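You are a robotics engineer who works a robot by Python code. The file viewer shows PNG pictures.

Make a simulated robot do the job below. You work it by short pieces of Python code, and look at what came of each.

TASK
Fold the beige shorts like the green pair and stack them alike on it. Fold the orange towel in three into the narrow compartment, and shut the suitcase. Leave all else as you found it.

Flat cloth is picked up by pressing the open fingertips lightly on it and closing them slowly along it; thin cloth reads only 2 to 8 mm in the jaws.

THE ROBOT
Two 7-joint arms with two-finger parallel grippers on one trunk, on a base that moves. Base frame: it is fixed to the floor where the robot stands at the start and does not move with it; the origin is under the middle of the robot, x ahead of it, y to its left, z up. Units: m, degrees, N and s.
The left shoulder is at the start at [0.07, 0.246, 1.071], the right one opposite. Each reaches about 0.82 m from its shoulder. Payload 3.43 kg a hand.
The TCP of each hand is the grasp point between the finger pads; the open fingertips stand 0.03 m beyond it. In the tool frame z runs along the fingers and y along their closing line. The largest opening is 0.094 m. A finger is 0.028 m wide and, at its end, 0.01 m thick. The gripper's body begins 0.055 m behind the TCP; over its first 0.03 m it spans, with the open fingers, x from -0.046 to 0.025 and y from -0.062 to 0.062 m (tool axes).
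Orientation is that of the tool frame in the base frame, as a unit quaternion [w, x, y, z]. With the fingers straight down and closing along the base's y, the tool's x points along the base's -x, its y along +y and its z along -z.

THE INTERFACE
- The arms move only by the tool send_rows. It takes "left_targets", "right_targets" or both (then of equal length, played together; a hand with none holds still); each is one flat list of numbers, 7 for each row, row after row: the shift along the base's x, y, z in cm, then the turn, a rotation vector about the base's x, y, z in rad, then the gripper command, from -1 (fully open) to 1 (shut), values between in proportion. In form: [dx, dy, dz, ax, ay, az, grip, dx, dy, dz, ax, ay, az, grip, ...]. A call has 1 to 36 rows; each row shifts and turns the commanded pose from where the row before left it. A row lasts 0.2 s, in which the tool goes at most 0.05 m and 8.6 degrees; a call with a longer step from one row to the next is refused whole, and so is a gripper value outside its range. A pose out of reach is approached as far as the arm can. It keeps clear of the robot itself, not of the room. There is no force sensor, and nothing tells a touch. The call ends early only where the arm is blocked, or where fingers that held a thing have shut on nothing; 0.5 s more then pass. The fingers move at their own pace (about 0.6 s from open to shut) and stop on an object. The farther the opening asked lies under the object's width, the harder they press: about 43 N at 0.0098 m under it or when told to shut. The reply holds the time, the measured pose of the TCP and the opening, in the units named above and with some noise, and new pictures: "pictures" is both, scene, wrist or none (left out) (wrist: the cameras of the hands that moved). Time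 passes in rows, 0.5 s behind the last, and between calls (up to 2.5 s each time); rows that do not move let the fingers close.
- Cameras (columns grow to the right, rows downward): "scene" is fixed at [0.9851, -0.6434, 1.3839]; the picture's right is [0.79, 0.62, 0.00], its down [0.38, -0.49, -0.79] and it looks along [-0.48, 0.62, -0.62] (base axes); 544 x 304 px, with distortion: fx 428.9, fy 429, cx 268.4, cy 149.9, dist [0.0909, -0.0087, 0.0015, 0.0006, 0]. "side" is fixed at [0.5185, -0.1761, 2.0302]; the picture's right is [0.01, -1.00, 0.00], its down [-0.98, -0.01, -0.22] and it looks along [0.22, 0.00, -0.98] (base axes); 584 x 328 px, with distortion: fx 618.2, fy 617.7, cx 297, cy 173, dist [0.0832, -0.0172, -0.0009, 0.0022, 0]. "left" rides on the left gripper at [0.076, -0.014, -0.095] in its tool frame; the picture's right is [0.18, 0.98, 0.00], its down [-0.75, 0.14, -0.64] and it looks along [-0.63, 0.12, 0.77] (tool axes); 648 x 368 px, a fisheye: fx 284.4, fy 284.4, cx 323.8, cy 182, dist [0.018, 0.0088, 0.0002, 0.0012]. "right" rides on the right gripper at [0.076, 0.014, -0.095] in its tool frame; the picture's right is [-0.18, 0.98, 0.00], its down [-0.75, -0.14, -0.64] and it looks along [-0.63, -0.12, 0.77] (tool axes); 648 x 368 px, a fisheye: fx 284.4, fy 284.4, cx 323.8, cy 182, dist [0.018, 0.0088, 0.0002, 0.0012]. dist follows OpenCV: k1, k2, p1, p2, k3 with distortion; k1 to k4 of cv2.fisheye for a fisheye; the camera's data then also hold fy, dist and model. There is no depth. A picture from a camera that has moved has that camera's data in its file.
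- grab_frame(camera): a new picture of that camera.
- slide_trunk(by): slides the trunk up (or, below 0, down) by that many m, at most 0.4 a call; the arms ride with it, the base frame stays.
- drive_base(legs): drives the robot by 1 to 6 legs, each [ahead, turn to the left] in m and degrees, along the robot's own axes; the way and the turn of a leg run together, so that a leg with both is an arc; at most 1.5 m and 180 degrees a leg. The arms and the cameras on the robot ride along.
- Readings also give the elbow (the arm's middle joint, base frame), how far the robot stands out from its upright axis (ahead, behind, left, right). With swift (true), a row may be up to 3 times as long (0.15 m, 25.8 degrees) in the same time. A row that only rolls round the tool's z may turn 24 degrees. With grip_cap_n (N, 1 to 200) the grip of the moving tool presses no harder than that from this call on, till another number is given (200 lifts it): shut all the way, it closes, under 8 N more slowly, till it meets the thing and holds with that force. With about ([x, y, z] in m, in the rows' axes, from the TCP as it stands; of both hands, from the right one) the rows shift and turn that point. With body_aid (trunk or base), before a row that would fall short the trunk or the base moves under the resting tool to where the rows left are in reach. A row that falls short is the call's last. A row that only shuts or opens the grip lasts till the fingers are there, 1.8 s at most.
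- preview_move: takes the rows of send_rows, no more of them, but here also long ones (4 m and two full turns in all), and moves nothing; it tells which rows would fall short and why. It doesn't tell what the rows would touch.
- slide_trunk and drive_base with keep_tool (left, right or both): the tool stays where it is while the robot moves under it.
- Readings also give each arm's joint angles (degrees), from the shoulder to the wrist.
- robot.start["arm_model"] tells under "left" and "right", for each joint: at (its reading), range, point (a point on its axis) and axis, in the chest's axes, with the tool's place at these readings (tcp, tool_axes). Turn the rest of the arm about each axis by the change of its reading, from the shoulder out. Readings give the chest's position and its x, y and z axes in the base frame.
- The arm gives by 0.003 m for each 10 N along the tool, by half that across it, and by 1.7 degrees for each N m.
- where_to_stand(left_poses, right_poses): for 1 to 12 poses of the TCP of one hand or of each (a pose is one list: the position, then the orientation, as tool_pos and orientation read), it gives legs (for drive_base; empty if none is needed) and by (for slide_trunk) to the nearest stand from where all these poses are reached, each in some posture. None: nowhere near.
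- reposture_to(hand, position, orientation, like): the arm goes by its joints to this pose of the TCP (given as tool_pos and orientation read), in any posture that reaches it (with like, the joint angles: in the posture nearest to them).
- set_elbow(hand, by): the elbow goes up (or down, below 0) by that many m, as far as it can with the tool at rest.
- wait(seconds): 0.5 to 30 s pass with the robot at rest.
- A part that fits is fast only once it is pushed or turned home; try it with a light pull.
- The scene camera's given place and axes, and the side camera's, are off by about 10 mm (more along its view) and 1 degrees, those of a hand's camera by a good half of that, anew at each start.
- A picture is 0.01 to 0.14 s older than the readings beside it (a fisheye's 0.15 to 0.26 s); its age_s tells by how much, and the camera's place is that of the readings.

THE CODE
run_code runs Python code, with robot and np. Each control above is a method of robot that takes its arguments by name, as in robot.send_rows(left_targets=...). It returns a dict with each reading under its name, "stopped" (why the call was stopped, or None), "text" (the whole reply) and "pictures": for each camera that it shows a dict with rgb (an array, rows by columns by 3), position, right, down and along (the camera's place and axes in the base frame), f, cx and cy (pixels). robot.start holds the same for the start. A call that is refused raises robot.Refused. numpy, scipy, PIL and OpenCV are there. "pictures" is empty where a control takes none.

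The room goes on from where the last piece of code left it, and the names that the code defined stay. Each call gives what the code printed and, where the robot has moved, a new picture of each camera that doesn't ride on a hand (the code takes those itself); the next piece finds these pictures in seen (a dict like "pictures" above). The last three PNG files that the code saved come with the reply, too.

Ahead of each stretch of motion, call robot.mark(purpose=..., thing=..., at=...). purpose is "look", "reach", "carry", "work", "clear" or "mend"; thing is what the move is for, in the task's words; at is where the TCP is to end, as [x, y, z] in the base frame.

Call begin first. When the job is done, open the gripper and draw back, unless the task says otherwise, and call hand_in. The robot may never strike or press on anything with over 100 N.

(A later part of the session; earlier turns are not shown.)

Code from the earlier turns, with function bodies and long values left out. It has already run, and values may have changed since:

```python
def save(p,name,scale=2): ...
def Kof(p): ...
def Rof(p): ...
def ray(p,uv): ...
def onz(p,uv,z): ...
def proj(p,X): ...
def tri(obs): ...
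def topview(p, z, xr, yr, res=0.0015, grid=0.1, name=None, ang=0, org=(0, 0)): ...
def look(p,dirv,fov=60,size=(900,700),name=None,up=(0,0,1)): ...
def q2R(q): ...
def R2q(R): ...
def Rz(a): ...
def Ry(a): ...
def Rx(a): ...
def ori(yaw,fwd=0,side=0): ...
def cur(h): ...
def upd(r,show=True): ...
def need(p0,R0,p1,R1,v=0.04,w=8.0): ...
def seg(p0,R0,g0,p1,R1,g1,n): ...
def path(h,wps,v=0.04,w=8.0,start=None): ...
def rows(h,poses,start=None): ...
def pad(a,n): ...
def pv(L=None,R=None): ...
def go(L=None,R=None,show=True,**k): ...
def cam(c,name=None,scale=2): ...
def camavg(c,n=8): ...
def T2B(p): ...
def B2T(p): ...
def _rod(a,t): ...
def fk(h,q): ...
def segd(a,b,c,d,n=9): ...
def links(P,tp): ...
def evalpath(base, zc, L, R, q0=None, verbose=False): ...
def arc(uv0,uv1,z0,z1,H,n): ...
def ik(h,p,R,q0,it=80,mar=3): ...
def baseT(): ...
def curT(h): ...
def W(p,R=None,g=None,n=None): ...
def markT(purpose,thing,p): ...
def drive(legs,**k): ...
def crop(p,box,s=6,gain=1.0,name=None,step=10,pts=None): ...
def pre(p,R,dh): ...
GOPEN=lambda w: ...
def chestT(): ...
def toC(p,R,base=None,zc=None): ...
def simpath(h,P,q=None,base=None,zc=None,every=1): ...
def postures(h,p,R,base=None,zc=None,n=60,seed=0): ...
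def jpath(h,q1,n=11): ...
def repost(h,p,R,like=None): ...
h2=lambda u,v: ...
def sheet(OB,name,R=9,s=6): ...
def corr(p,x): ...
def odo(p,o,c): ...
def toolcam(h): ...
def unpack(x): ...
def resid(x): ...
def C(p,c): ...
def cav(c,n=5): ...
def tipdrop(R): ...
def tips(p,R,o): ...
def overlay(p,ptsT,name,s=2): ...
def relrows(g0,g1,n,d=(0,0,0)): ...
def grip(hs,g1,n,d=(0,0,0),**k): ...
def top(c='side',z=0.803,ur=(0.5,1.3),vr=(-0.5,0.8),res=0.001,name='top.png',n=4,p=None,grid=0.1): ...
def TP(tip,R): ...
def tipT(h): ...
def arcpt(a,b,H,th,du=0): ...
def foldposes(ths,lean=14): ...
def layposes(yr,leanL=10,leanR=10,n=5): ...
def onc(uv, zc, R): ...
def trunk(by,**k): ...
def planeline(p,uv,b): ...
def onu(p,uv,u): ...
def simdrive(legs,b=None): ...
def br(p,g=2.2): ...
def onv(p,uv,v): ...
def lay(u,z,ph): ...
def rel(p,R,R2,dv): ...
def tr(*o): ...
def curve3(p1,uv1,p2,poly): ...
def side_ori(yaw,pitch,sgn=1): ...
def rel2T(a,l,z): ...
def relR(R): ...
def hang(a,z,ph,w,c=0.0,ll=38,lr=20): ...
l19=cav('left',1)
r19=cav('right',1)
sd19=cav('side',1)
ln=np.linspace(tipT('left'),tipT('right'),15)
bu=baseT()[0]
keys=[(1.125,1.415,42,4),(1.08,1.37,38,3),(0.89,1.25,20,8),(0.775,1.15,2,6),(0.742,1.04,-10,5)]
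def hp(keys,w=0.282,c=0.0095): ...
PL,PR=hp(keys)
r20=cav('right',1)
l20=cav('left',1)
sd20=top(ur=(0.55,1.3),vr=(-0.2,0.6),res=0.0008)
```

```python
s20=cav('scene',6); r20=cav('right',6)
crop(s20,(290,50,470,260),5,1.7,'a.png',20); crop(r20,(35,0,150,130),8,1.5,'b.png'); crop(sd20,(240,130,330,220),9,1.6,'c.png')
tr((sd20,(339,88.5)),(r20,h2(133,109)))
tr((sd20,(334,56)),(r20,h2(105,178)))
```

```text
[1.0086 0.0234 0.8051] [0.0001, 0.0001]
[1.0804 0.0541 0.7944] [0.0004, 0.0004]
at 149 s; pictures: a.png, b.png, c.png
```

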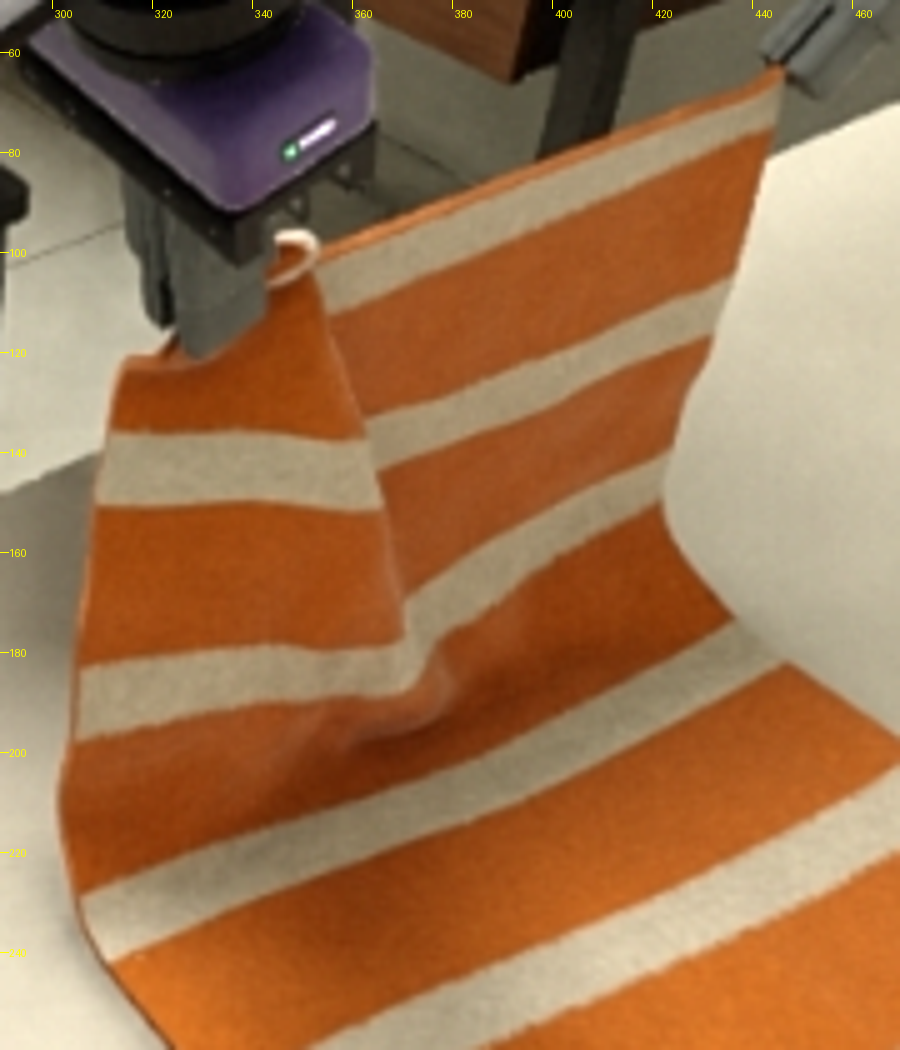

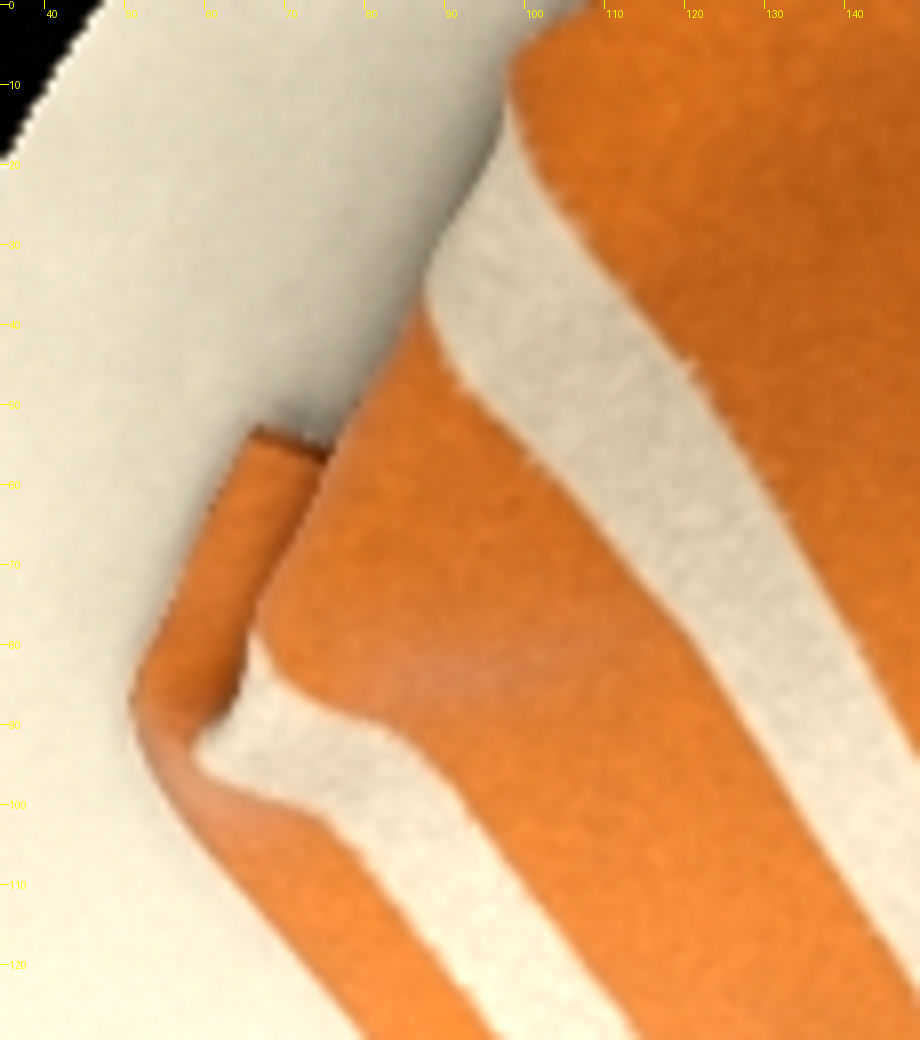

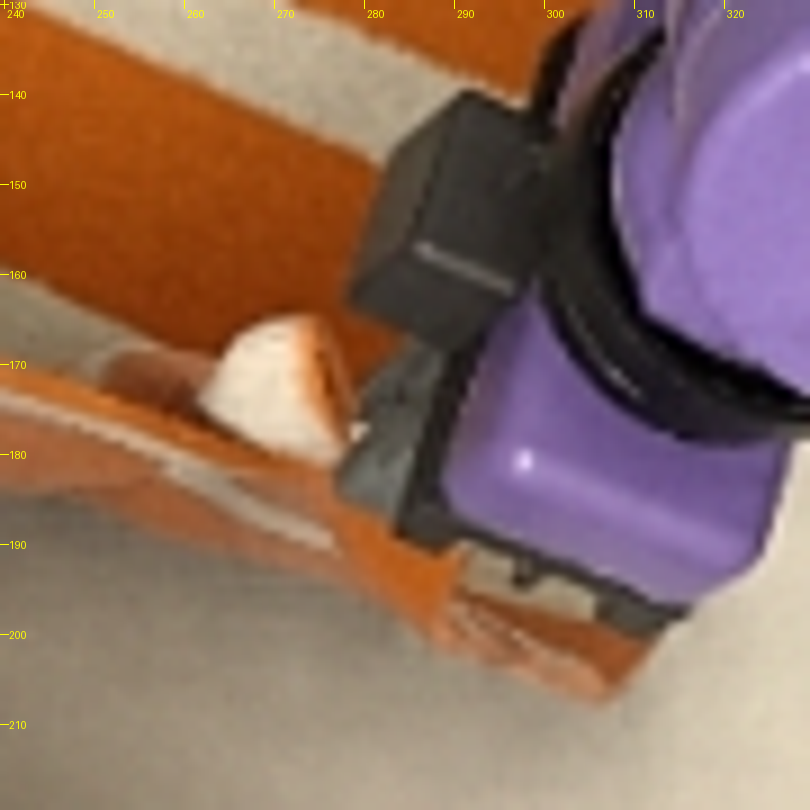

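```python
def hp2(keys,w=0.282):
    L=[];R=[]
    for u,v,z,ph,yw,n in keys:
        Rl=Rz(yw)*Ry(-ph)*ori(90,-38); Rr=Rz(yw)*Ry(-ph)*ori(90,20); d=Rz(yw).apply([0,-w,0]); tl=np.array([u,v,z])
        L.append(W(TP(tl,Rl),Rl,None,n)); R.append(W(TP(tl+d,Rr),Rr,None,n))
    return path('left',L),path('right',R)
PL,PR=hp2([(0.748,0.338,0.96,-12,-2,4),(0.80,0.337,0.90,-15,-3,4),(0.855,0.335,0.85,-15,-4,4),(0.888,0.333,0.818,-15,-4,3)])
r=pv(PL,PR)
if 'every row' in r['text']:
    markT('work','orange towel',B2T(PL[-1][0])); go(PL,PR)
    r21=cav('right',2); save(r21,'right.png'); l21=cav('left',2); save(l21,'left.png')
    sd21=top(ur=(0.55,1.3),vr=(-0.2,0.6),res=0.0008)
```

```text
rows 15 every row is in reach
t 152.6 stopped None base [0.4715, 0.0611, -15.6] chest z 1.2454
  left [0.9566, 0.0969, 0.8407] [-0.338, -0.573, 0.742, -0.085] open 0.0015 J [86.1, 41.7, 49.9, 82.6, -16.0, -56.5, 107.5] elb [0.873, 0.384, 1.21]
  right [0.8548, -0.1956, 0.8458] [0.064, -0.548, 0.807, 0.21] open 0.0053 J [67.9, 45.9, 81.1, 93.5, -60.9, -71.3, -23.9] elb [0.619, -0.434, 1.158]
  err left [-0.0002 -0.0004 -0.0001] 0.4
  err right [0.0011 0.0002 0.0006] 0.9
at 153 s; pictures: scene, side, right.png, left.png, top.png
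```

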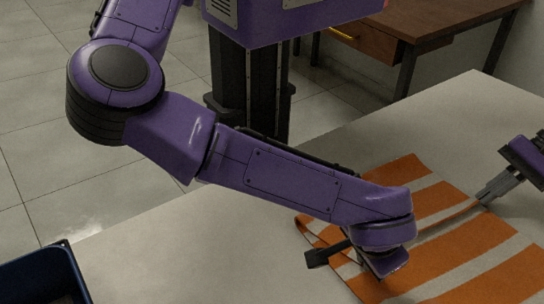

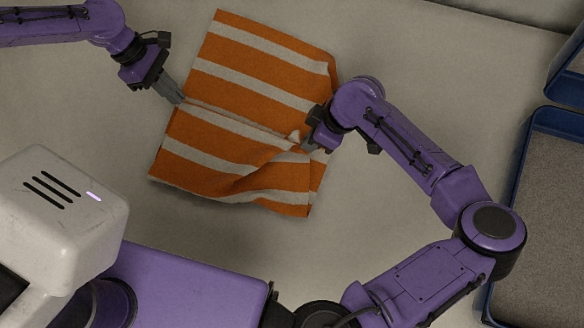

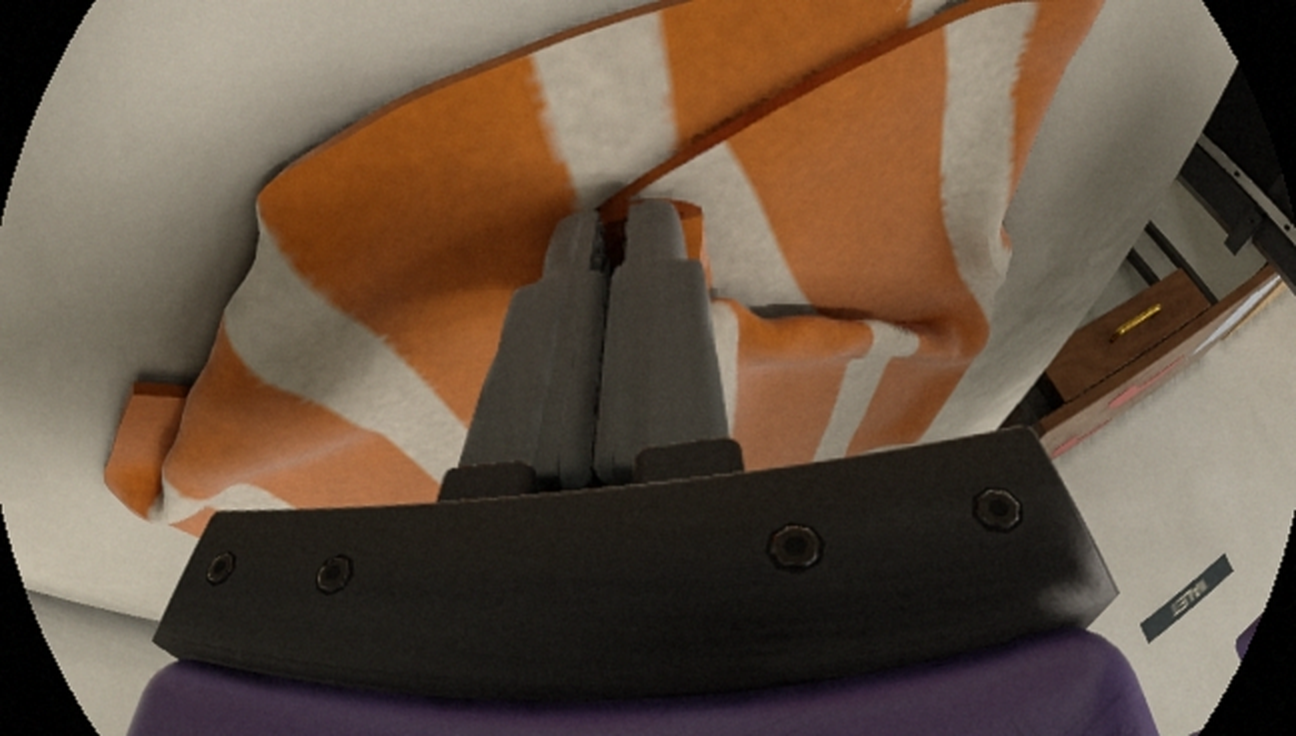

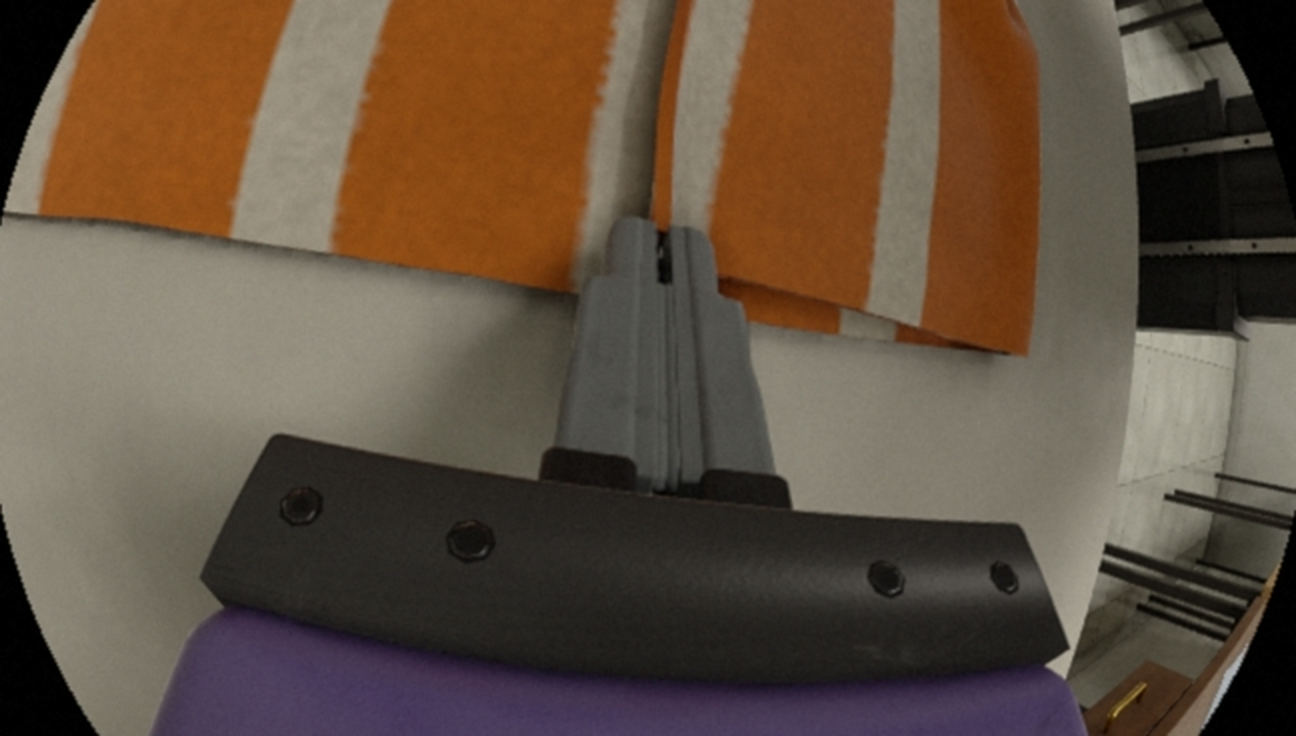

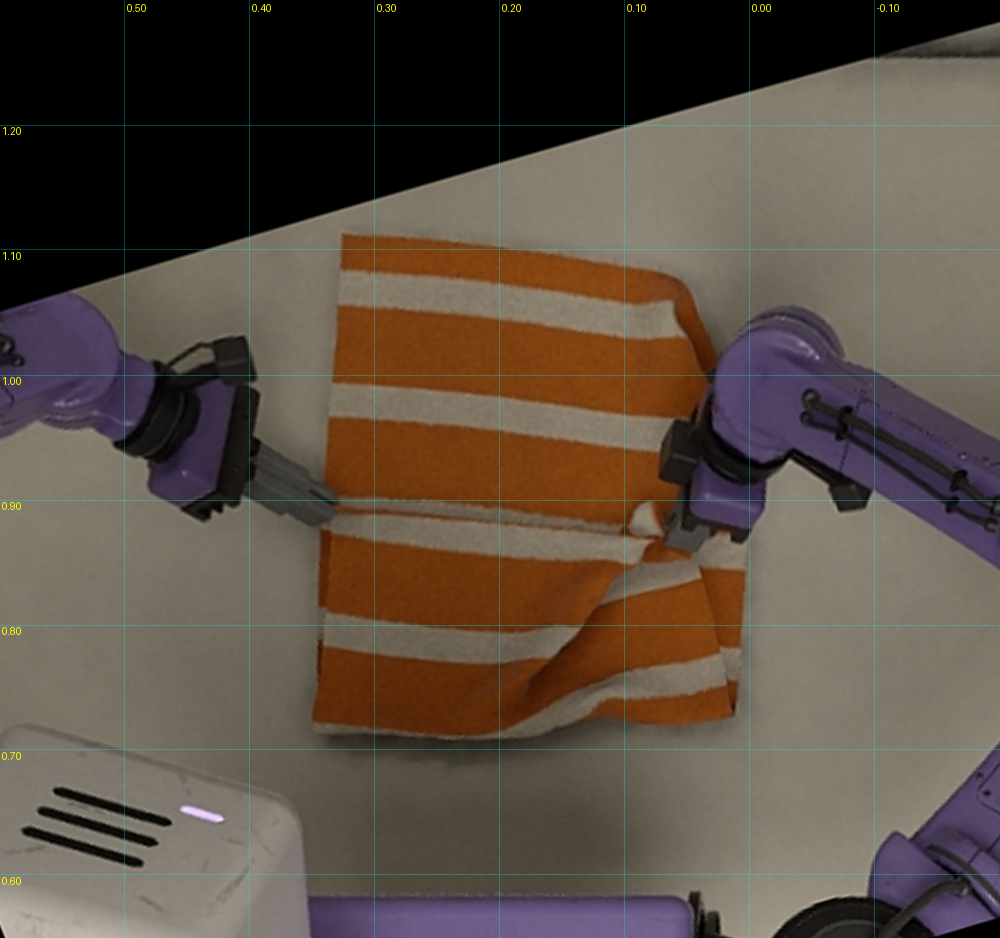

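```python
pr,Rr=curT('right'); R2=ori(88,12)
PR=path('right',[W(pr+[-0.012,0.002,0],None,None,2),W(pr+[-0.012,0,0.004],None,GOPEN(0.04),3),W(pr+[-0.015,-0.02,0.035],None,GOPEN(0.05),2),W(TP([0.85,-0.04,0.90],R2),R2,None,3)])
r=pv(R=PR)
if 'every row' in r['text']:
    markT('mend','orange towel',B2T(PR[-1][0])); go(R=PR)
    r22=cav('right',4); save(r22,'right.png')
    sd22=top(ur=(0.65,1.15),vr=(-0.1,0.4),res=0.0005,grid=0.05); s22=cav('scene',4); crop(s22,(280,140,544,304),4,1.5,'a.png',20)
```

```text
rows 10 every row is in reach
t 155.1 stopped None base [0.4715, 0.0611, -15.6] chest z 1.2454
  left [0.9569, 0.0974, 0.8408] [-0.337, -0.573, 0.742, -0.085] open 0.0015 J [86.2, 41.7, 49.8, 82.7, -16.1, -56.5, 107.5] elb [0.873, 0.384, 1.211]
  right [0.8067, -0.2731, 0.9289] [0.085, -0.583, 0.806, 0.062] open 0.0502 J [77.6, 69.4, 80.6, 120.1, -75.9, -76.0, -15.6] elb [0.523, -0.483, 1.213]
  err right [ 0.0007 -0.     -0.0004] 0.6
at 155 s; pictures: scene, side, right.png, top.png, a.png
```

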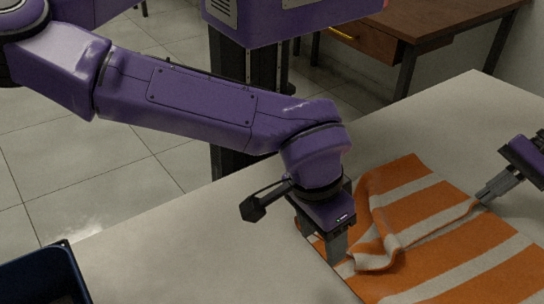

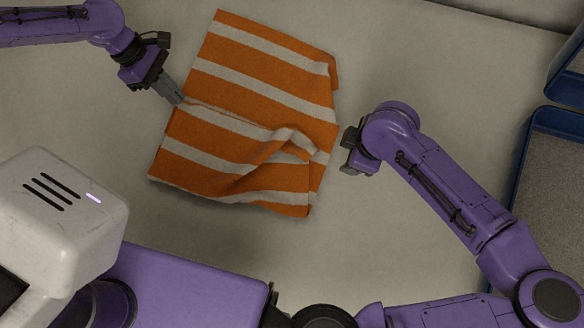

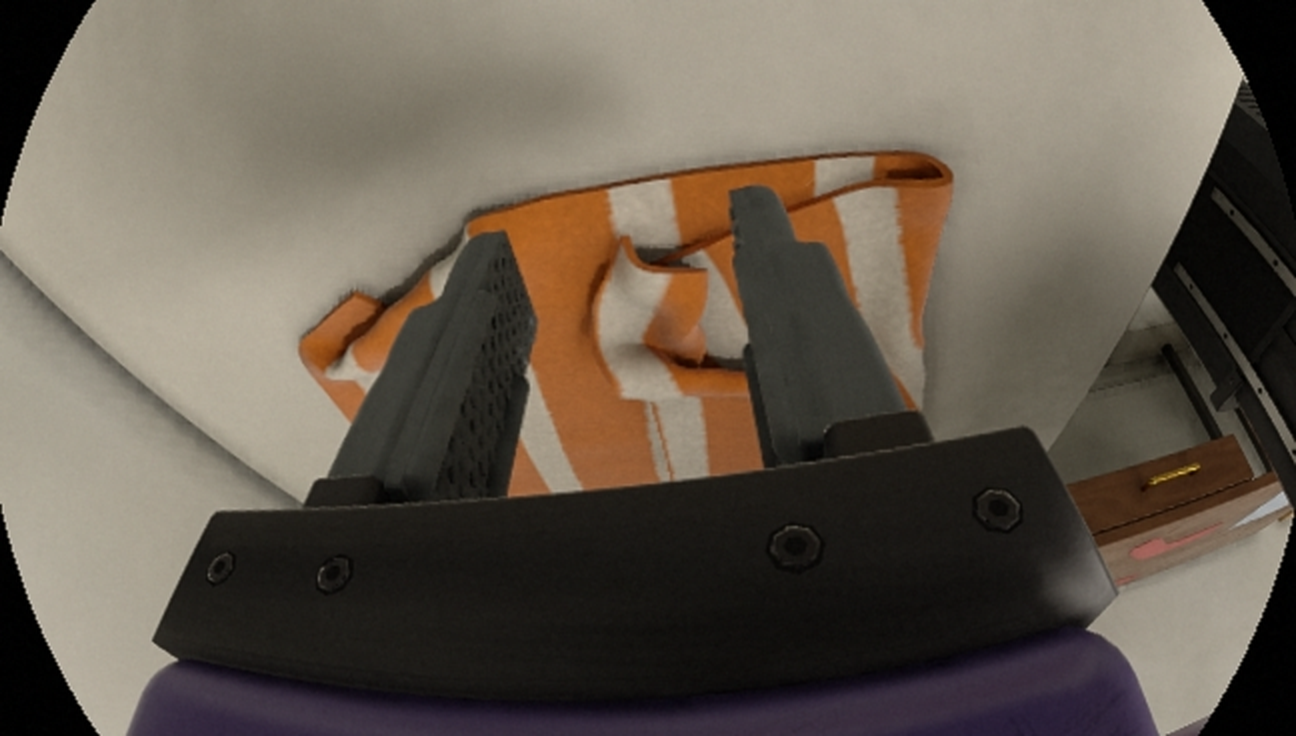

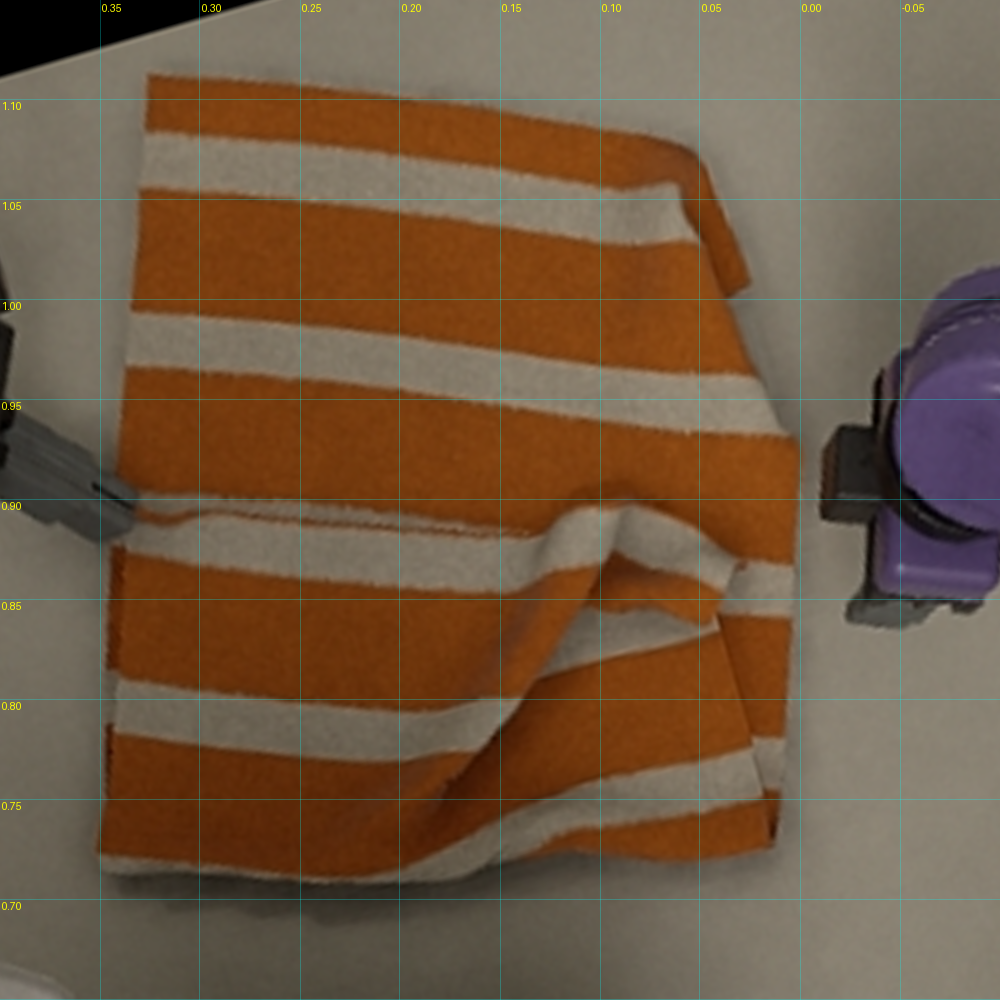

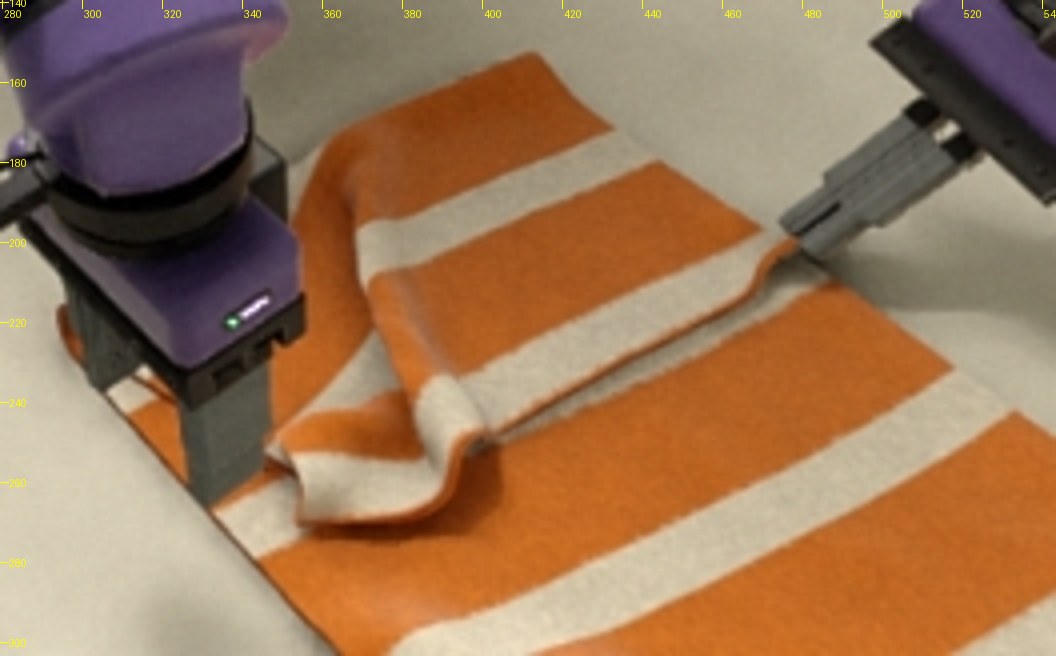

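```python
r22=cav('right',10); s22=cav('scene',10); sd22=cav('side',10)
crop(r22,(285,100,385,210),9,1.6,'a.png'); crop(sd22,(260,115,335,180),12,1.7,'b.png'); crop(s22,(335,225,415,285),12,1.7,'c.png')
```

```text
at 155 s; pictures: a.png, b.png, c.png
```

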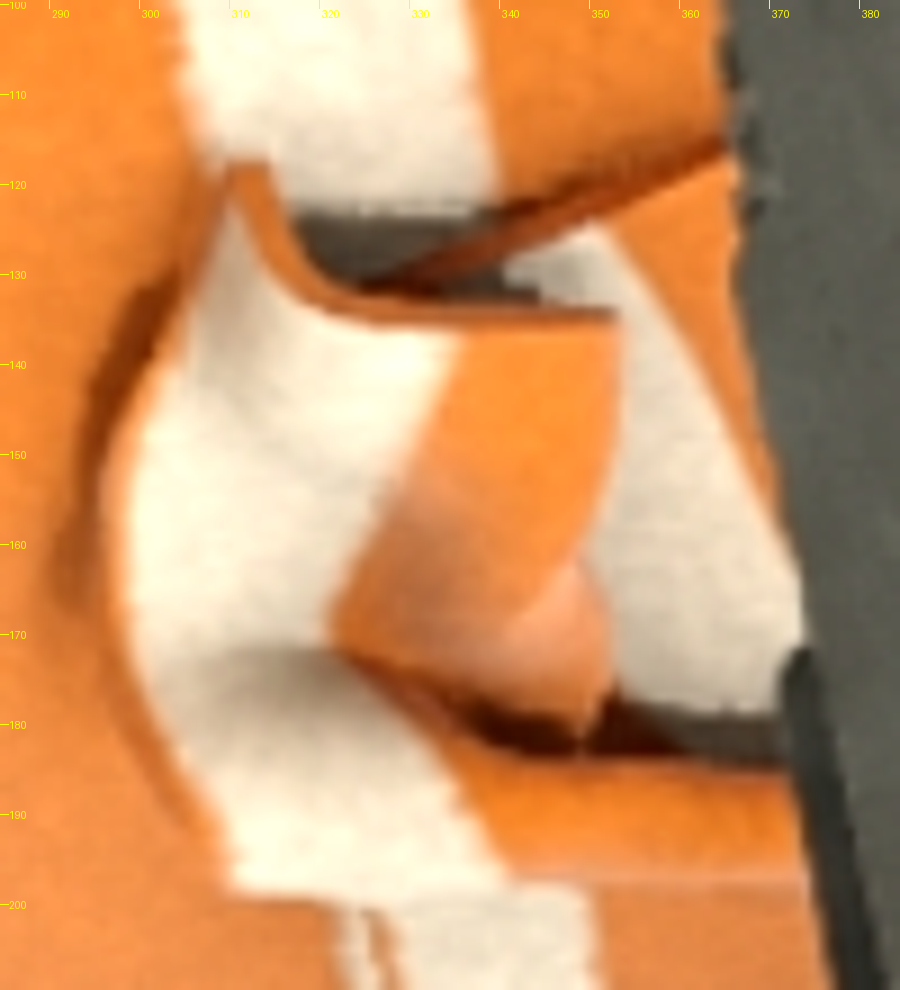

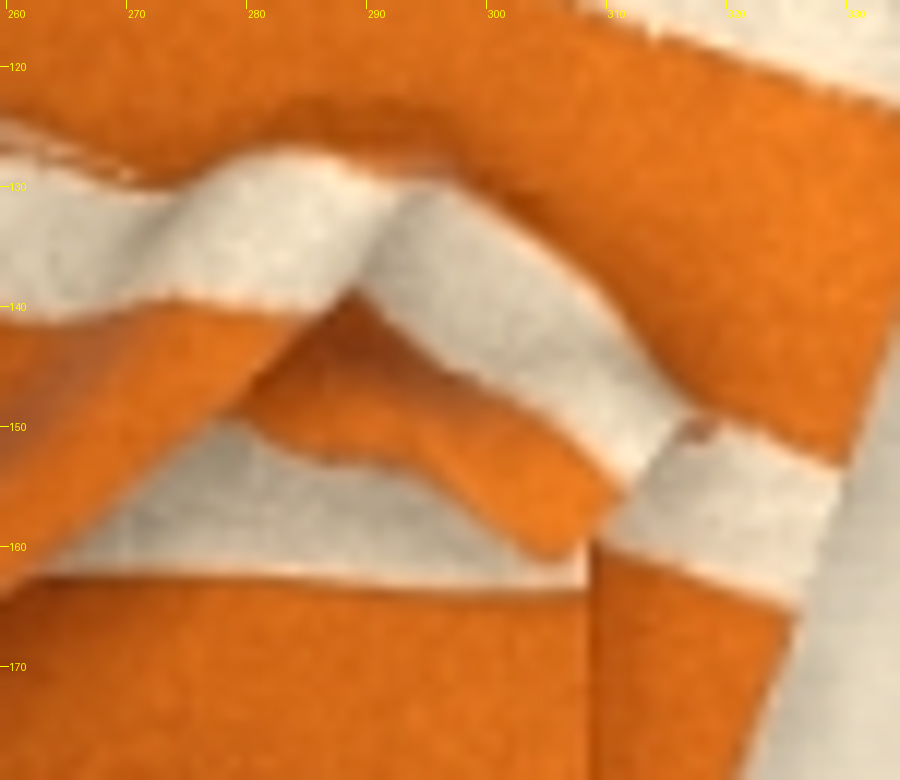

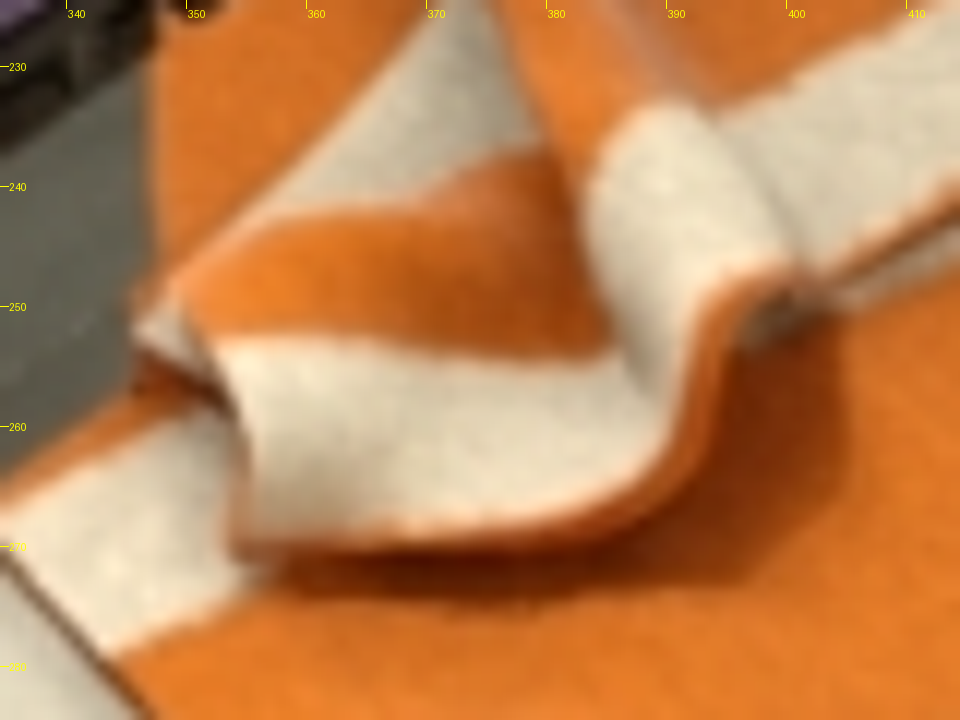

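```python
print('corner'); tr((r22,(312,117.5)),(sd22,(318.5,150)),(s22,(354,270.5)))
print('white/orange at long edge'); tr((r22,(336,135.5)),(sd22,(311.5,155.5)),(s22,(352,252.5)))
print('hump end'); tr((r22,(353,135)),(sd22,(306.5,161)),(s22,(349,248)))
print('2nd white near bound at edge'); tr((r22,(351.5,124.5)),(sd22,(308.5,163.3)))
print('lower white at edge'); tr((r22,h2(609,189)),(sd22,(329.5,154)),(s22,(343.5,279.5)))
print('short edge'); 
for uv in((303,141),(296.5,152),(297,165)): print(uv,curve3(r22,uv,sd22,[(317,149),(313,144),(308,137),(302,132),(296,128),(288,126),(283,126)]),curve3(r22,uv,s22,[(355,270),(370,270),(382,269),(389,264),(392,255),(395,248)]))
```

```text
corner
[0.8662 0.0268 0.8071] [0.0011, 0.0017, 0.0013]
white/orange at long edge
[0.8472 0.0368 0.8253] [0.0015, 0.0009, 0.0014]
hump end
[0.8342 0.0438 0.82  ] [0.0005, 0.0011, 0.0007]
2nd white near bound at edge
[0.8338 0.0397 0.8099] [0.0002, 0.0002]
lower white at edge
[0.8665 0.0033 0.8026] [0.0006, 0.0008, 0.0008]
short edge
(303, 141) (array([0.8806, 0.048 , 0.81  ]), np.float64(0.0)) (array([0.8805, 0.0476, 0.8105]), np.float64(0.1))
(296.5, 152) (array([0.892 , 0.0644, 0.806 ]), np.float64(0.1)) (array([0.8886, 0.0541, 0.8165]), np.float64(0.1))
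(297, 165) (array([0.8945, 0.0749, 0.8135]), np.float64(0.1)) (array([0.8928, 0.0696, 0.8185]), np.float64(0.1))
at 155 s; pictures: none, as the robot has not moved
```

```python
dE=np.array([np.cos(np.radians(147)),np.sin(np.radians(147)),0]); E=np.array([0.886,0.054,0])
RS=Rz(57-90)*Ry(35)*ori(90,0); print(RS.apply([0,0,1]),RS.apply([0,1,0]))
def scoopP(x,w,zo=0.8105): return E+dE*(x+0.819*w/2)+[0,0,zo+0.574*w/2]
P0=scoopP(-0.014,0.035)
PR=path('right',[W(TP(P0+[0.008,-0.005,0.035],RS),RS,GOPEN(0.035),7),W(TP(P0,RS),None,None,3)])
r=pv(R=PR); simpath('right',PR,every=9)
if 'every row' in r['text']:
    markT('mend','orange towel',B2T(PR[-1][0])); go(R=PR)
    r23=cav('right',4); save(r23,'right.png'); s23=cav('scene',4); crop(s23,(280,140,544,304),4,1.5,'a.png',20)
```

```text
[-0.481   0.3124 -0.8192] [-0.687   0.4461  0.5736]
rows 10 every row is in reach
0 0.0 [ 78.  64.  80. 114. -70. -79. -12.] elb [ 0.22 -0.49 -0.04]
9 0.0 [ 71.  32.  77.  71. -37. -91.  -0.] elb [ 0.31 -0.38 -0.09]
t 157.6 stopped None base [0.4715, 0.0611, -15.6] chest z 1.2458
  left [0.9569, 0.0975, 0.8409] [-0.337, -0.573, 0.742, -0.085] open 0.0015 J [86.1, 41.7, 49.8, 82.6, -16.1, -56.5, 107.5] elb [0.873, 0.384, 1.211]
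  right [0.8786, -0.1993, 0.8452] [-0.109, -0.338, 0.892, 0.28] open 0.0342 J [70.4, 32.2, 78.3, 70.6, -37.5, -91.8, 0.6] elb [0.672, -0.388, 1.153]
  err right [-0.0004 -0.0004  0.0001] 0.4
at 158 s; pictures: scene, side, right.png, a.png
```

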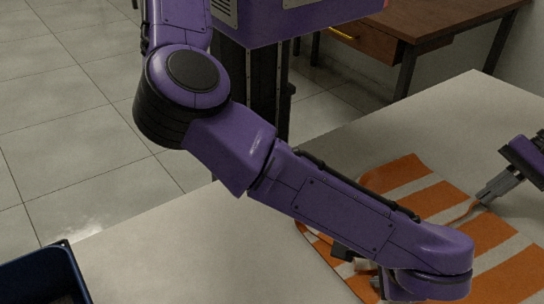

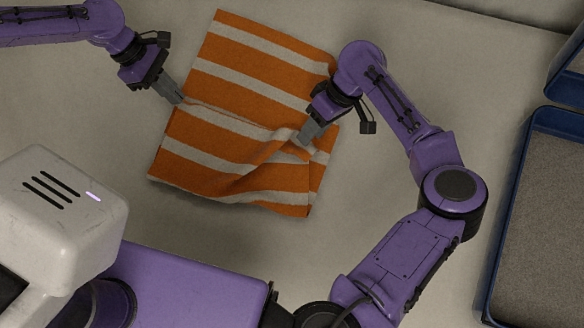

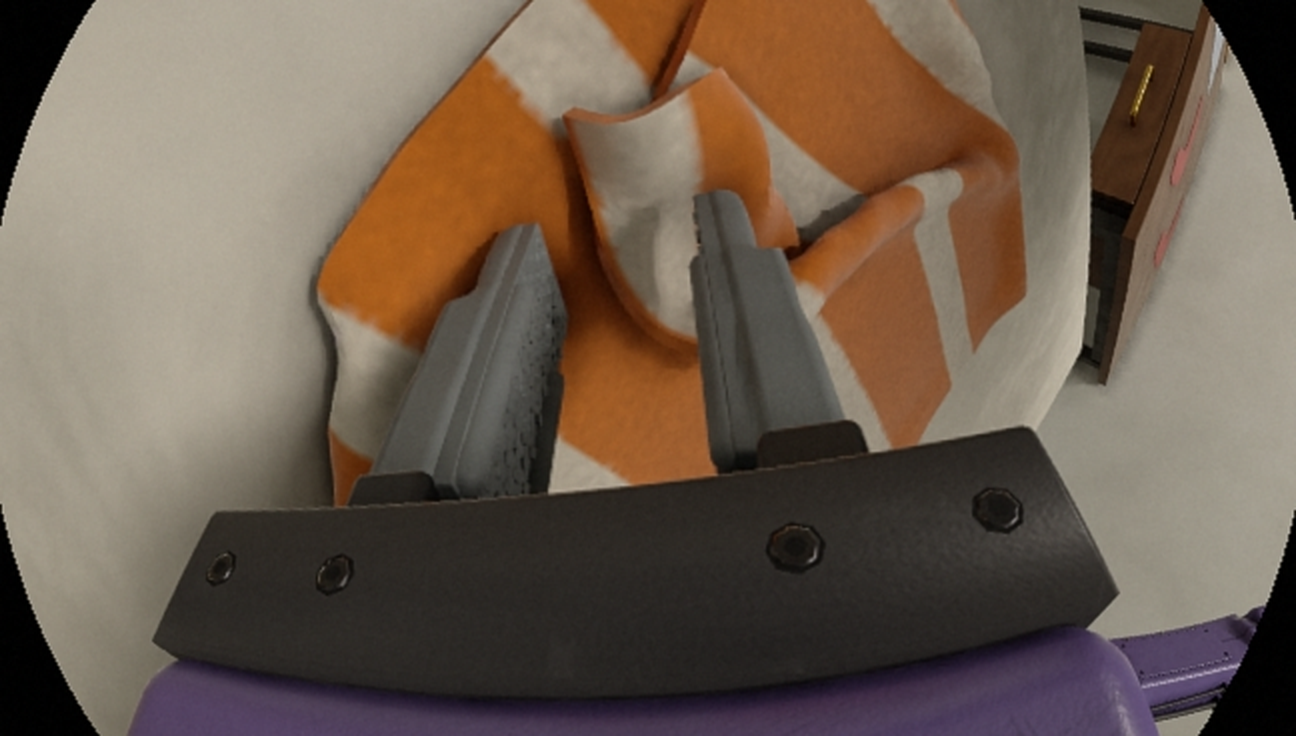

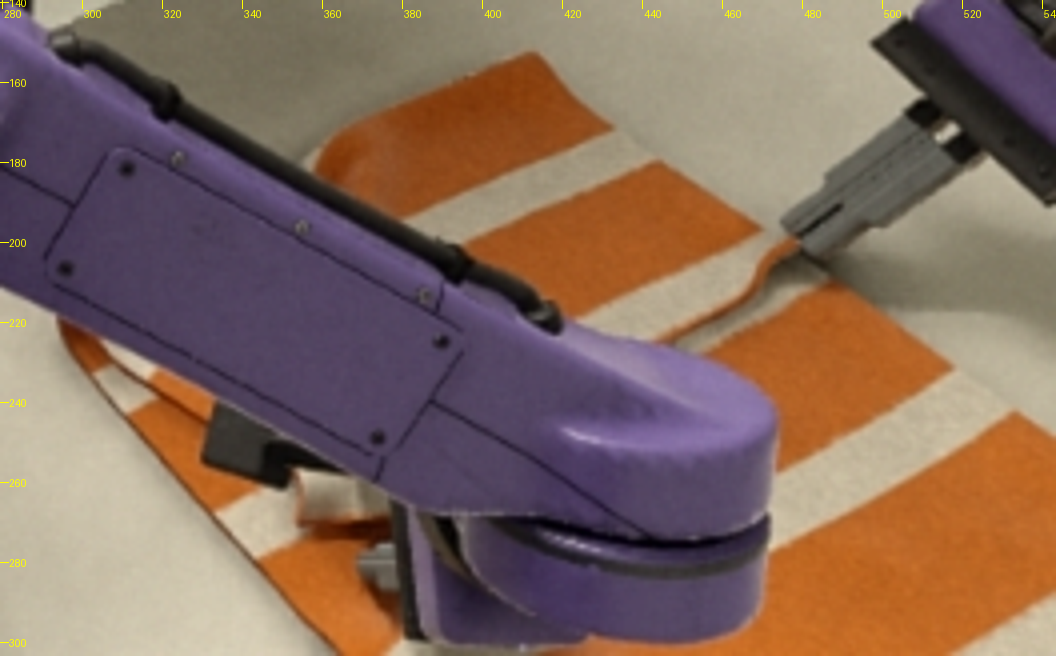

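```python
lat=np.array([-np.cos(np.radians(57)),-np.sin(np.radians(57)),0])*0.004
P1=scoopP(0.011,0.035)+lat; P2=scoopP(0.016,0.003,0.814)+lat
PR=path('right',[W(TP(P1,RS),RS,None,4),W(TP(P2,RS),None,1,4),W(None,None,1,1)])
go(R=PR)
r23=cav('right',4); save(r23,'right.png')
```

```text
t 159.5 stopped None base [0.4714, 0.0611, -15.6] chest z 1.2458
  left [0.9566, 0.0976, 0.8409] [-0.337, -0.572, 0.743, -0.084] open 0.0015 J [86.1, 41.7, 49.8, 82.6, -16.1, -56.5, 107.5] elb [0.873, 0.384, 1.211]
  right [0.8639, -0.188, 0.8403] [-0.105, -0.338, 0.891, 0.283] open 0.0061 J [70.2, 33.8, 77.1, 75.1, -39.3, -88.1, 0.9] elb [0.666, -0.394, 1.153]
  err right [-0.001   0.0009  0.0009] 0.3
at 160 s; pictures: scene, side, right.png
```

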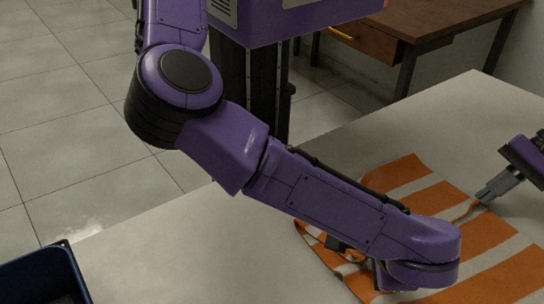

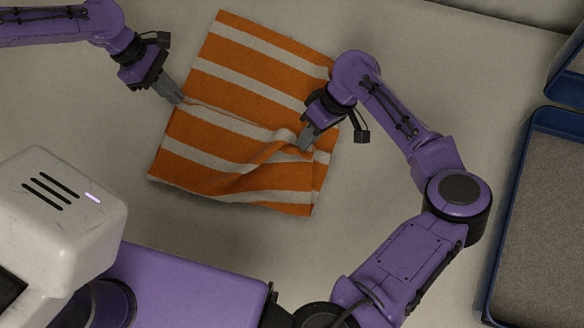

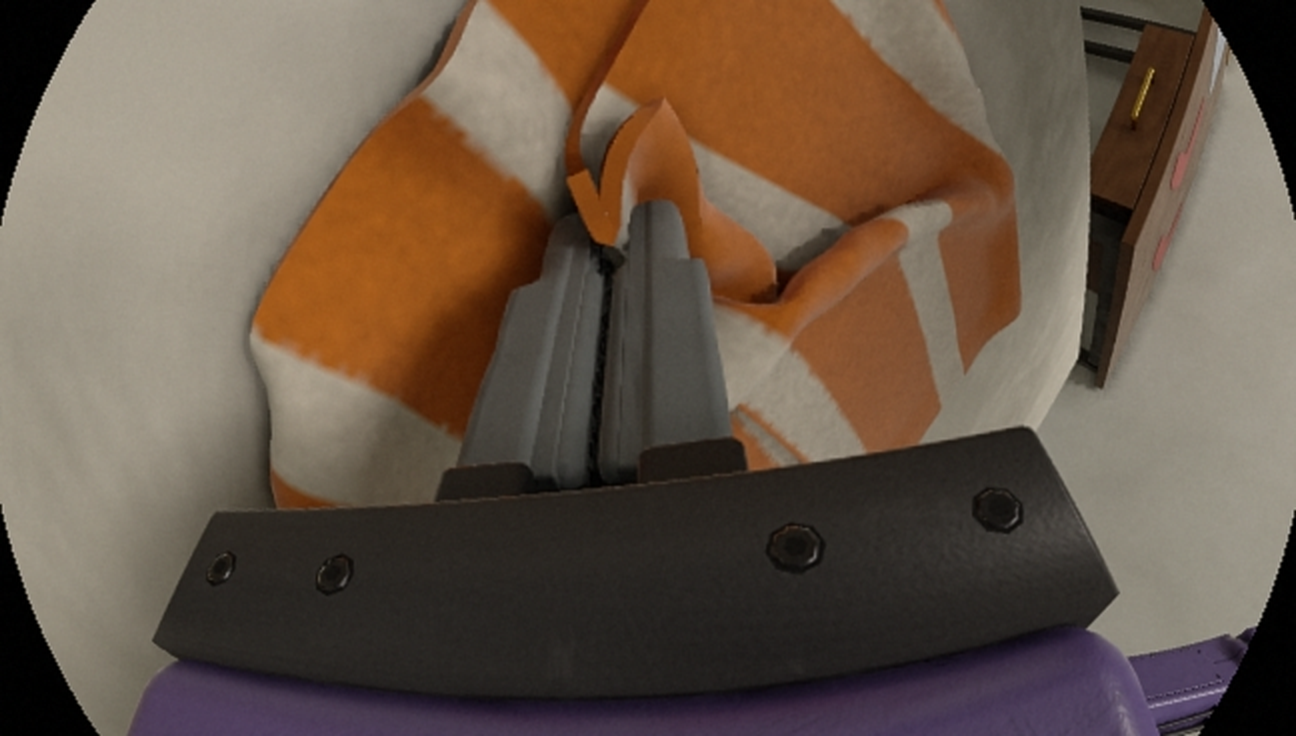

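```python
def hp3(keys):
    L=[];R=[]
    for u,v,z,ph,phr,yw,w,du,n in keys:
        Rl=Rz(yw)*Ry(-ph)*ori(90,-38); Rr=Rz(yw)*Ry(-phr)*ori(90,5); d=Rz(yw).apply([du,-w,0]); tl=np.array([u,v,z])
        L.append(W(TP(tl,Rl),Rl,None,n)); R.append(W(TP(tl+d,Rr),Rr,None,n))
    return path('left',L),path('right',R)
PL,PR=hp3([(0.85,0.336,0.89,-15,-30,-4,0.298,0.01,4),(0.78,0.34,0.955,-15,-20,-4,0.30,0,3),(0.73,0.343,0.965,-18,-20,-4,0.30,-0.005,3)])
r=pv(PL,PR)
if 'every row' in r['text']:
    markT('work','orange towel',[0.85,0.035,0.84]); go(PL,PR)
    r24=cav('right',1); save(r24,'right.png'); l24=cav('left',1); save(l24,'left.png')
    sd24=top(ur=(0.6,1.15),vr=(-0.1,0.45),res=0.0007,grid=0.05)
```

```text
rows 10 every row is in reach
t 162.1 stopped None base [0.4715, 0.0611, -15.6] chest z 1.2458
  left [0.8085, 0.149, 0.9875] [-0.348, -0.583, 0.732, -0.065] open 0.0015 J [126.6, 74.0, 28.1, 132.0, -37.6, -60.2, 137.7] elb [0.765, 0.517, 1.28]
  right [0.6988, -0.1529, 0.9919] [-0.066, -0.561, 0.809, 0.165] open 0.0046 J [88.0, 58.7, 76.5, 135.9, -52.8, -94.0, 17.7] elb [0.578, -0.469, 1.233]
  err left [ 0.0001 -0.      0.    ] 0.4
  err right [ 0.     -0.0001 -0.0012] 0.2
at 163 s; pictures: scene, side, right.png, left.png, top.png
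```

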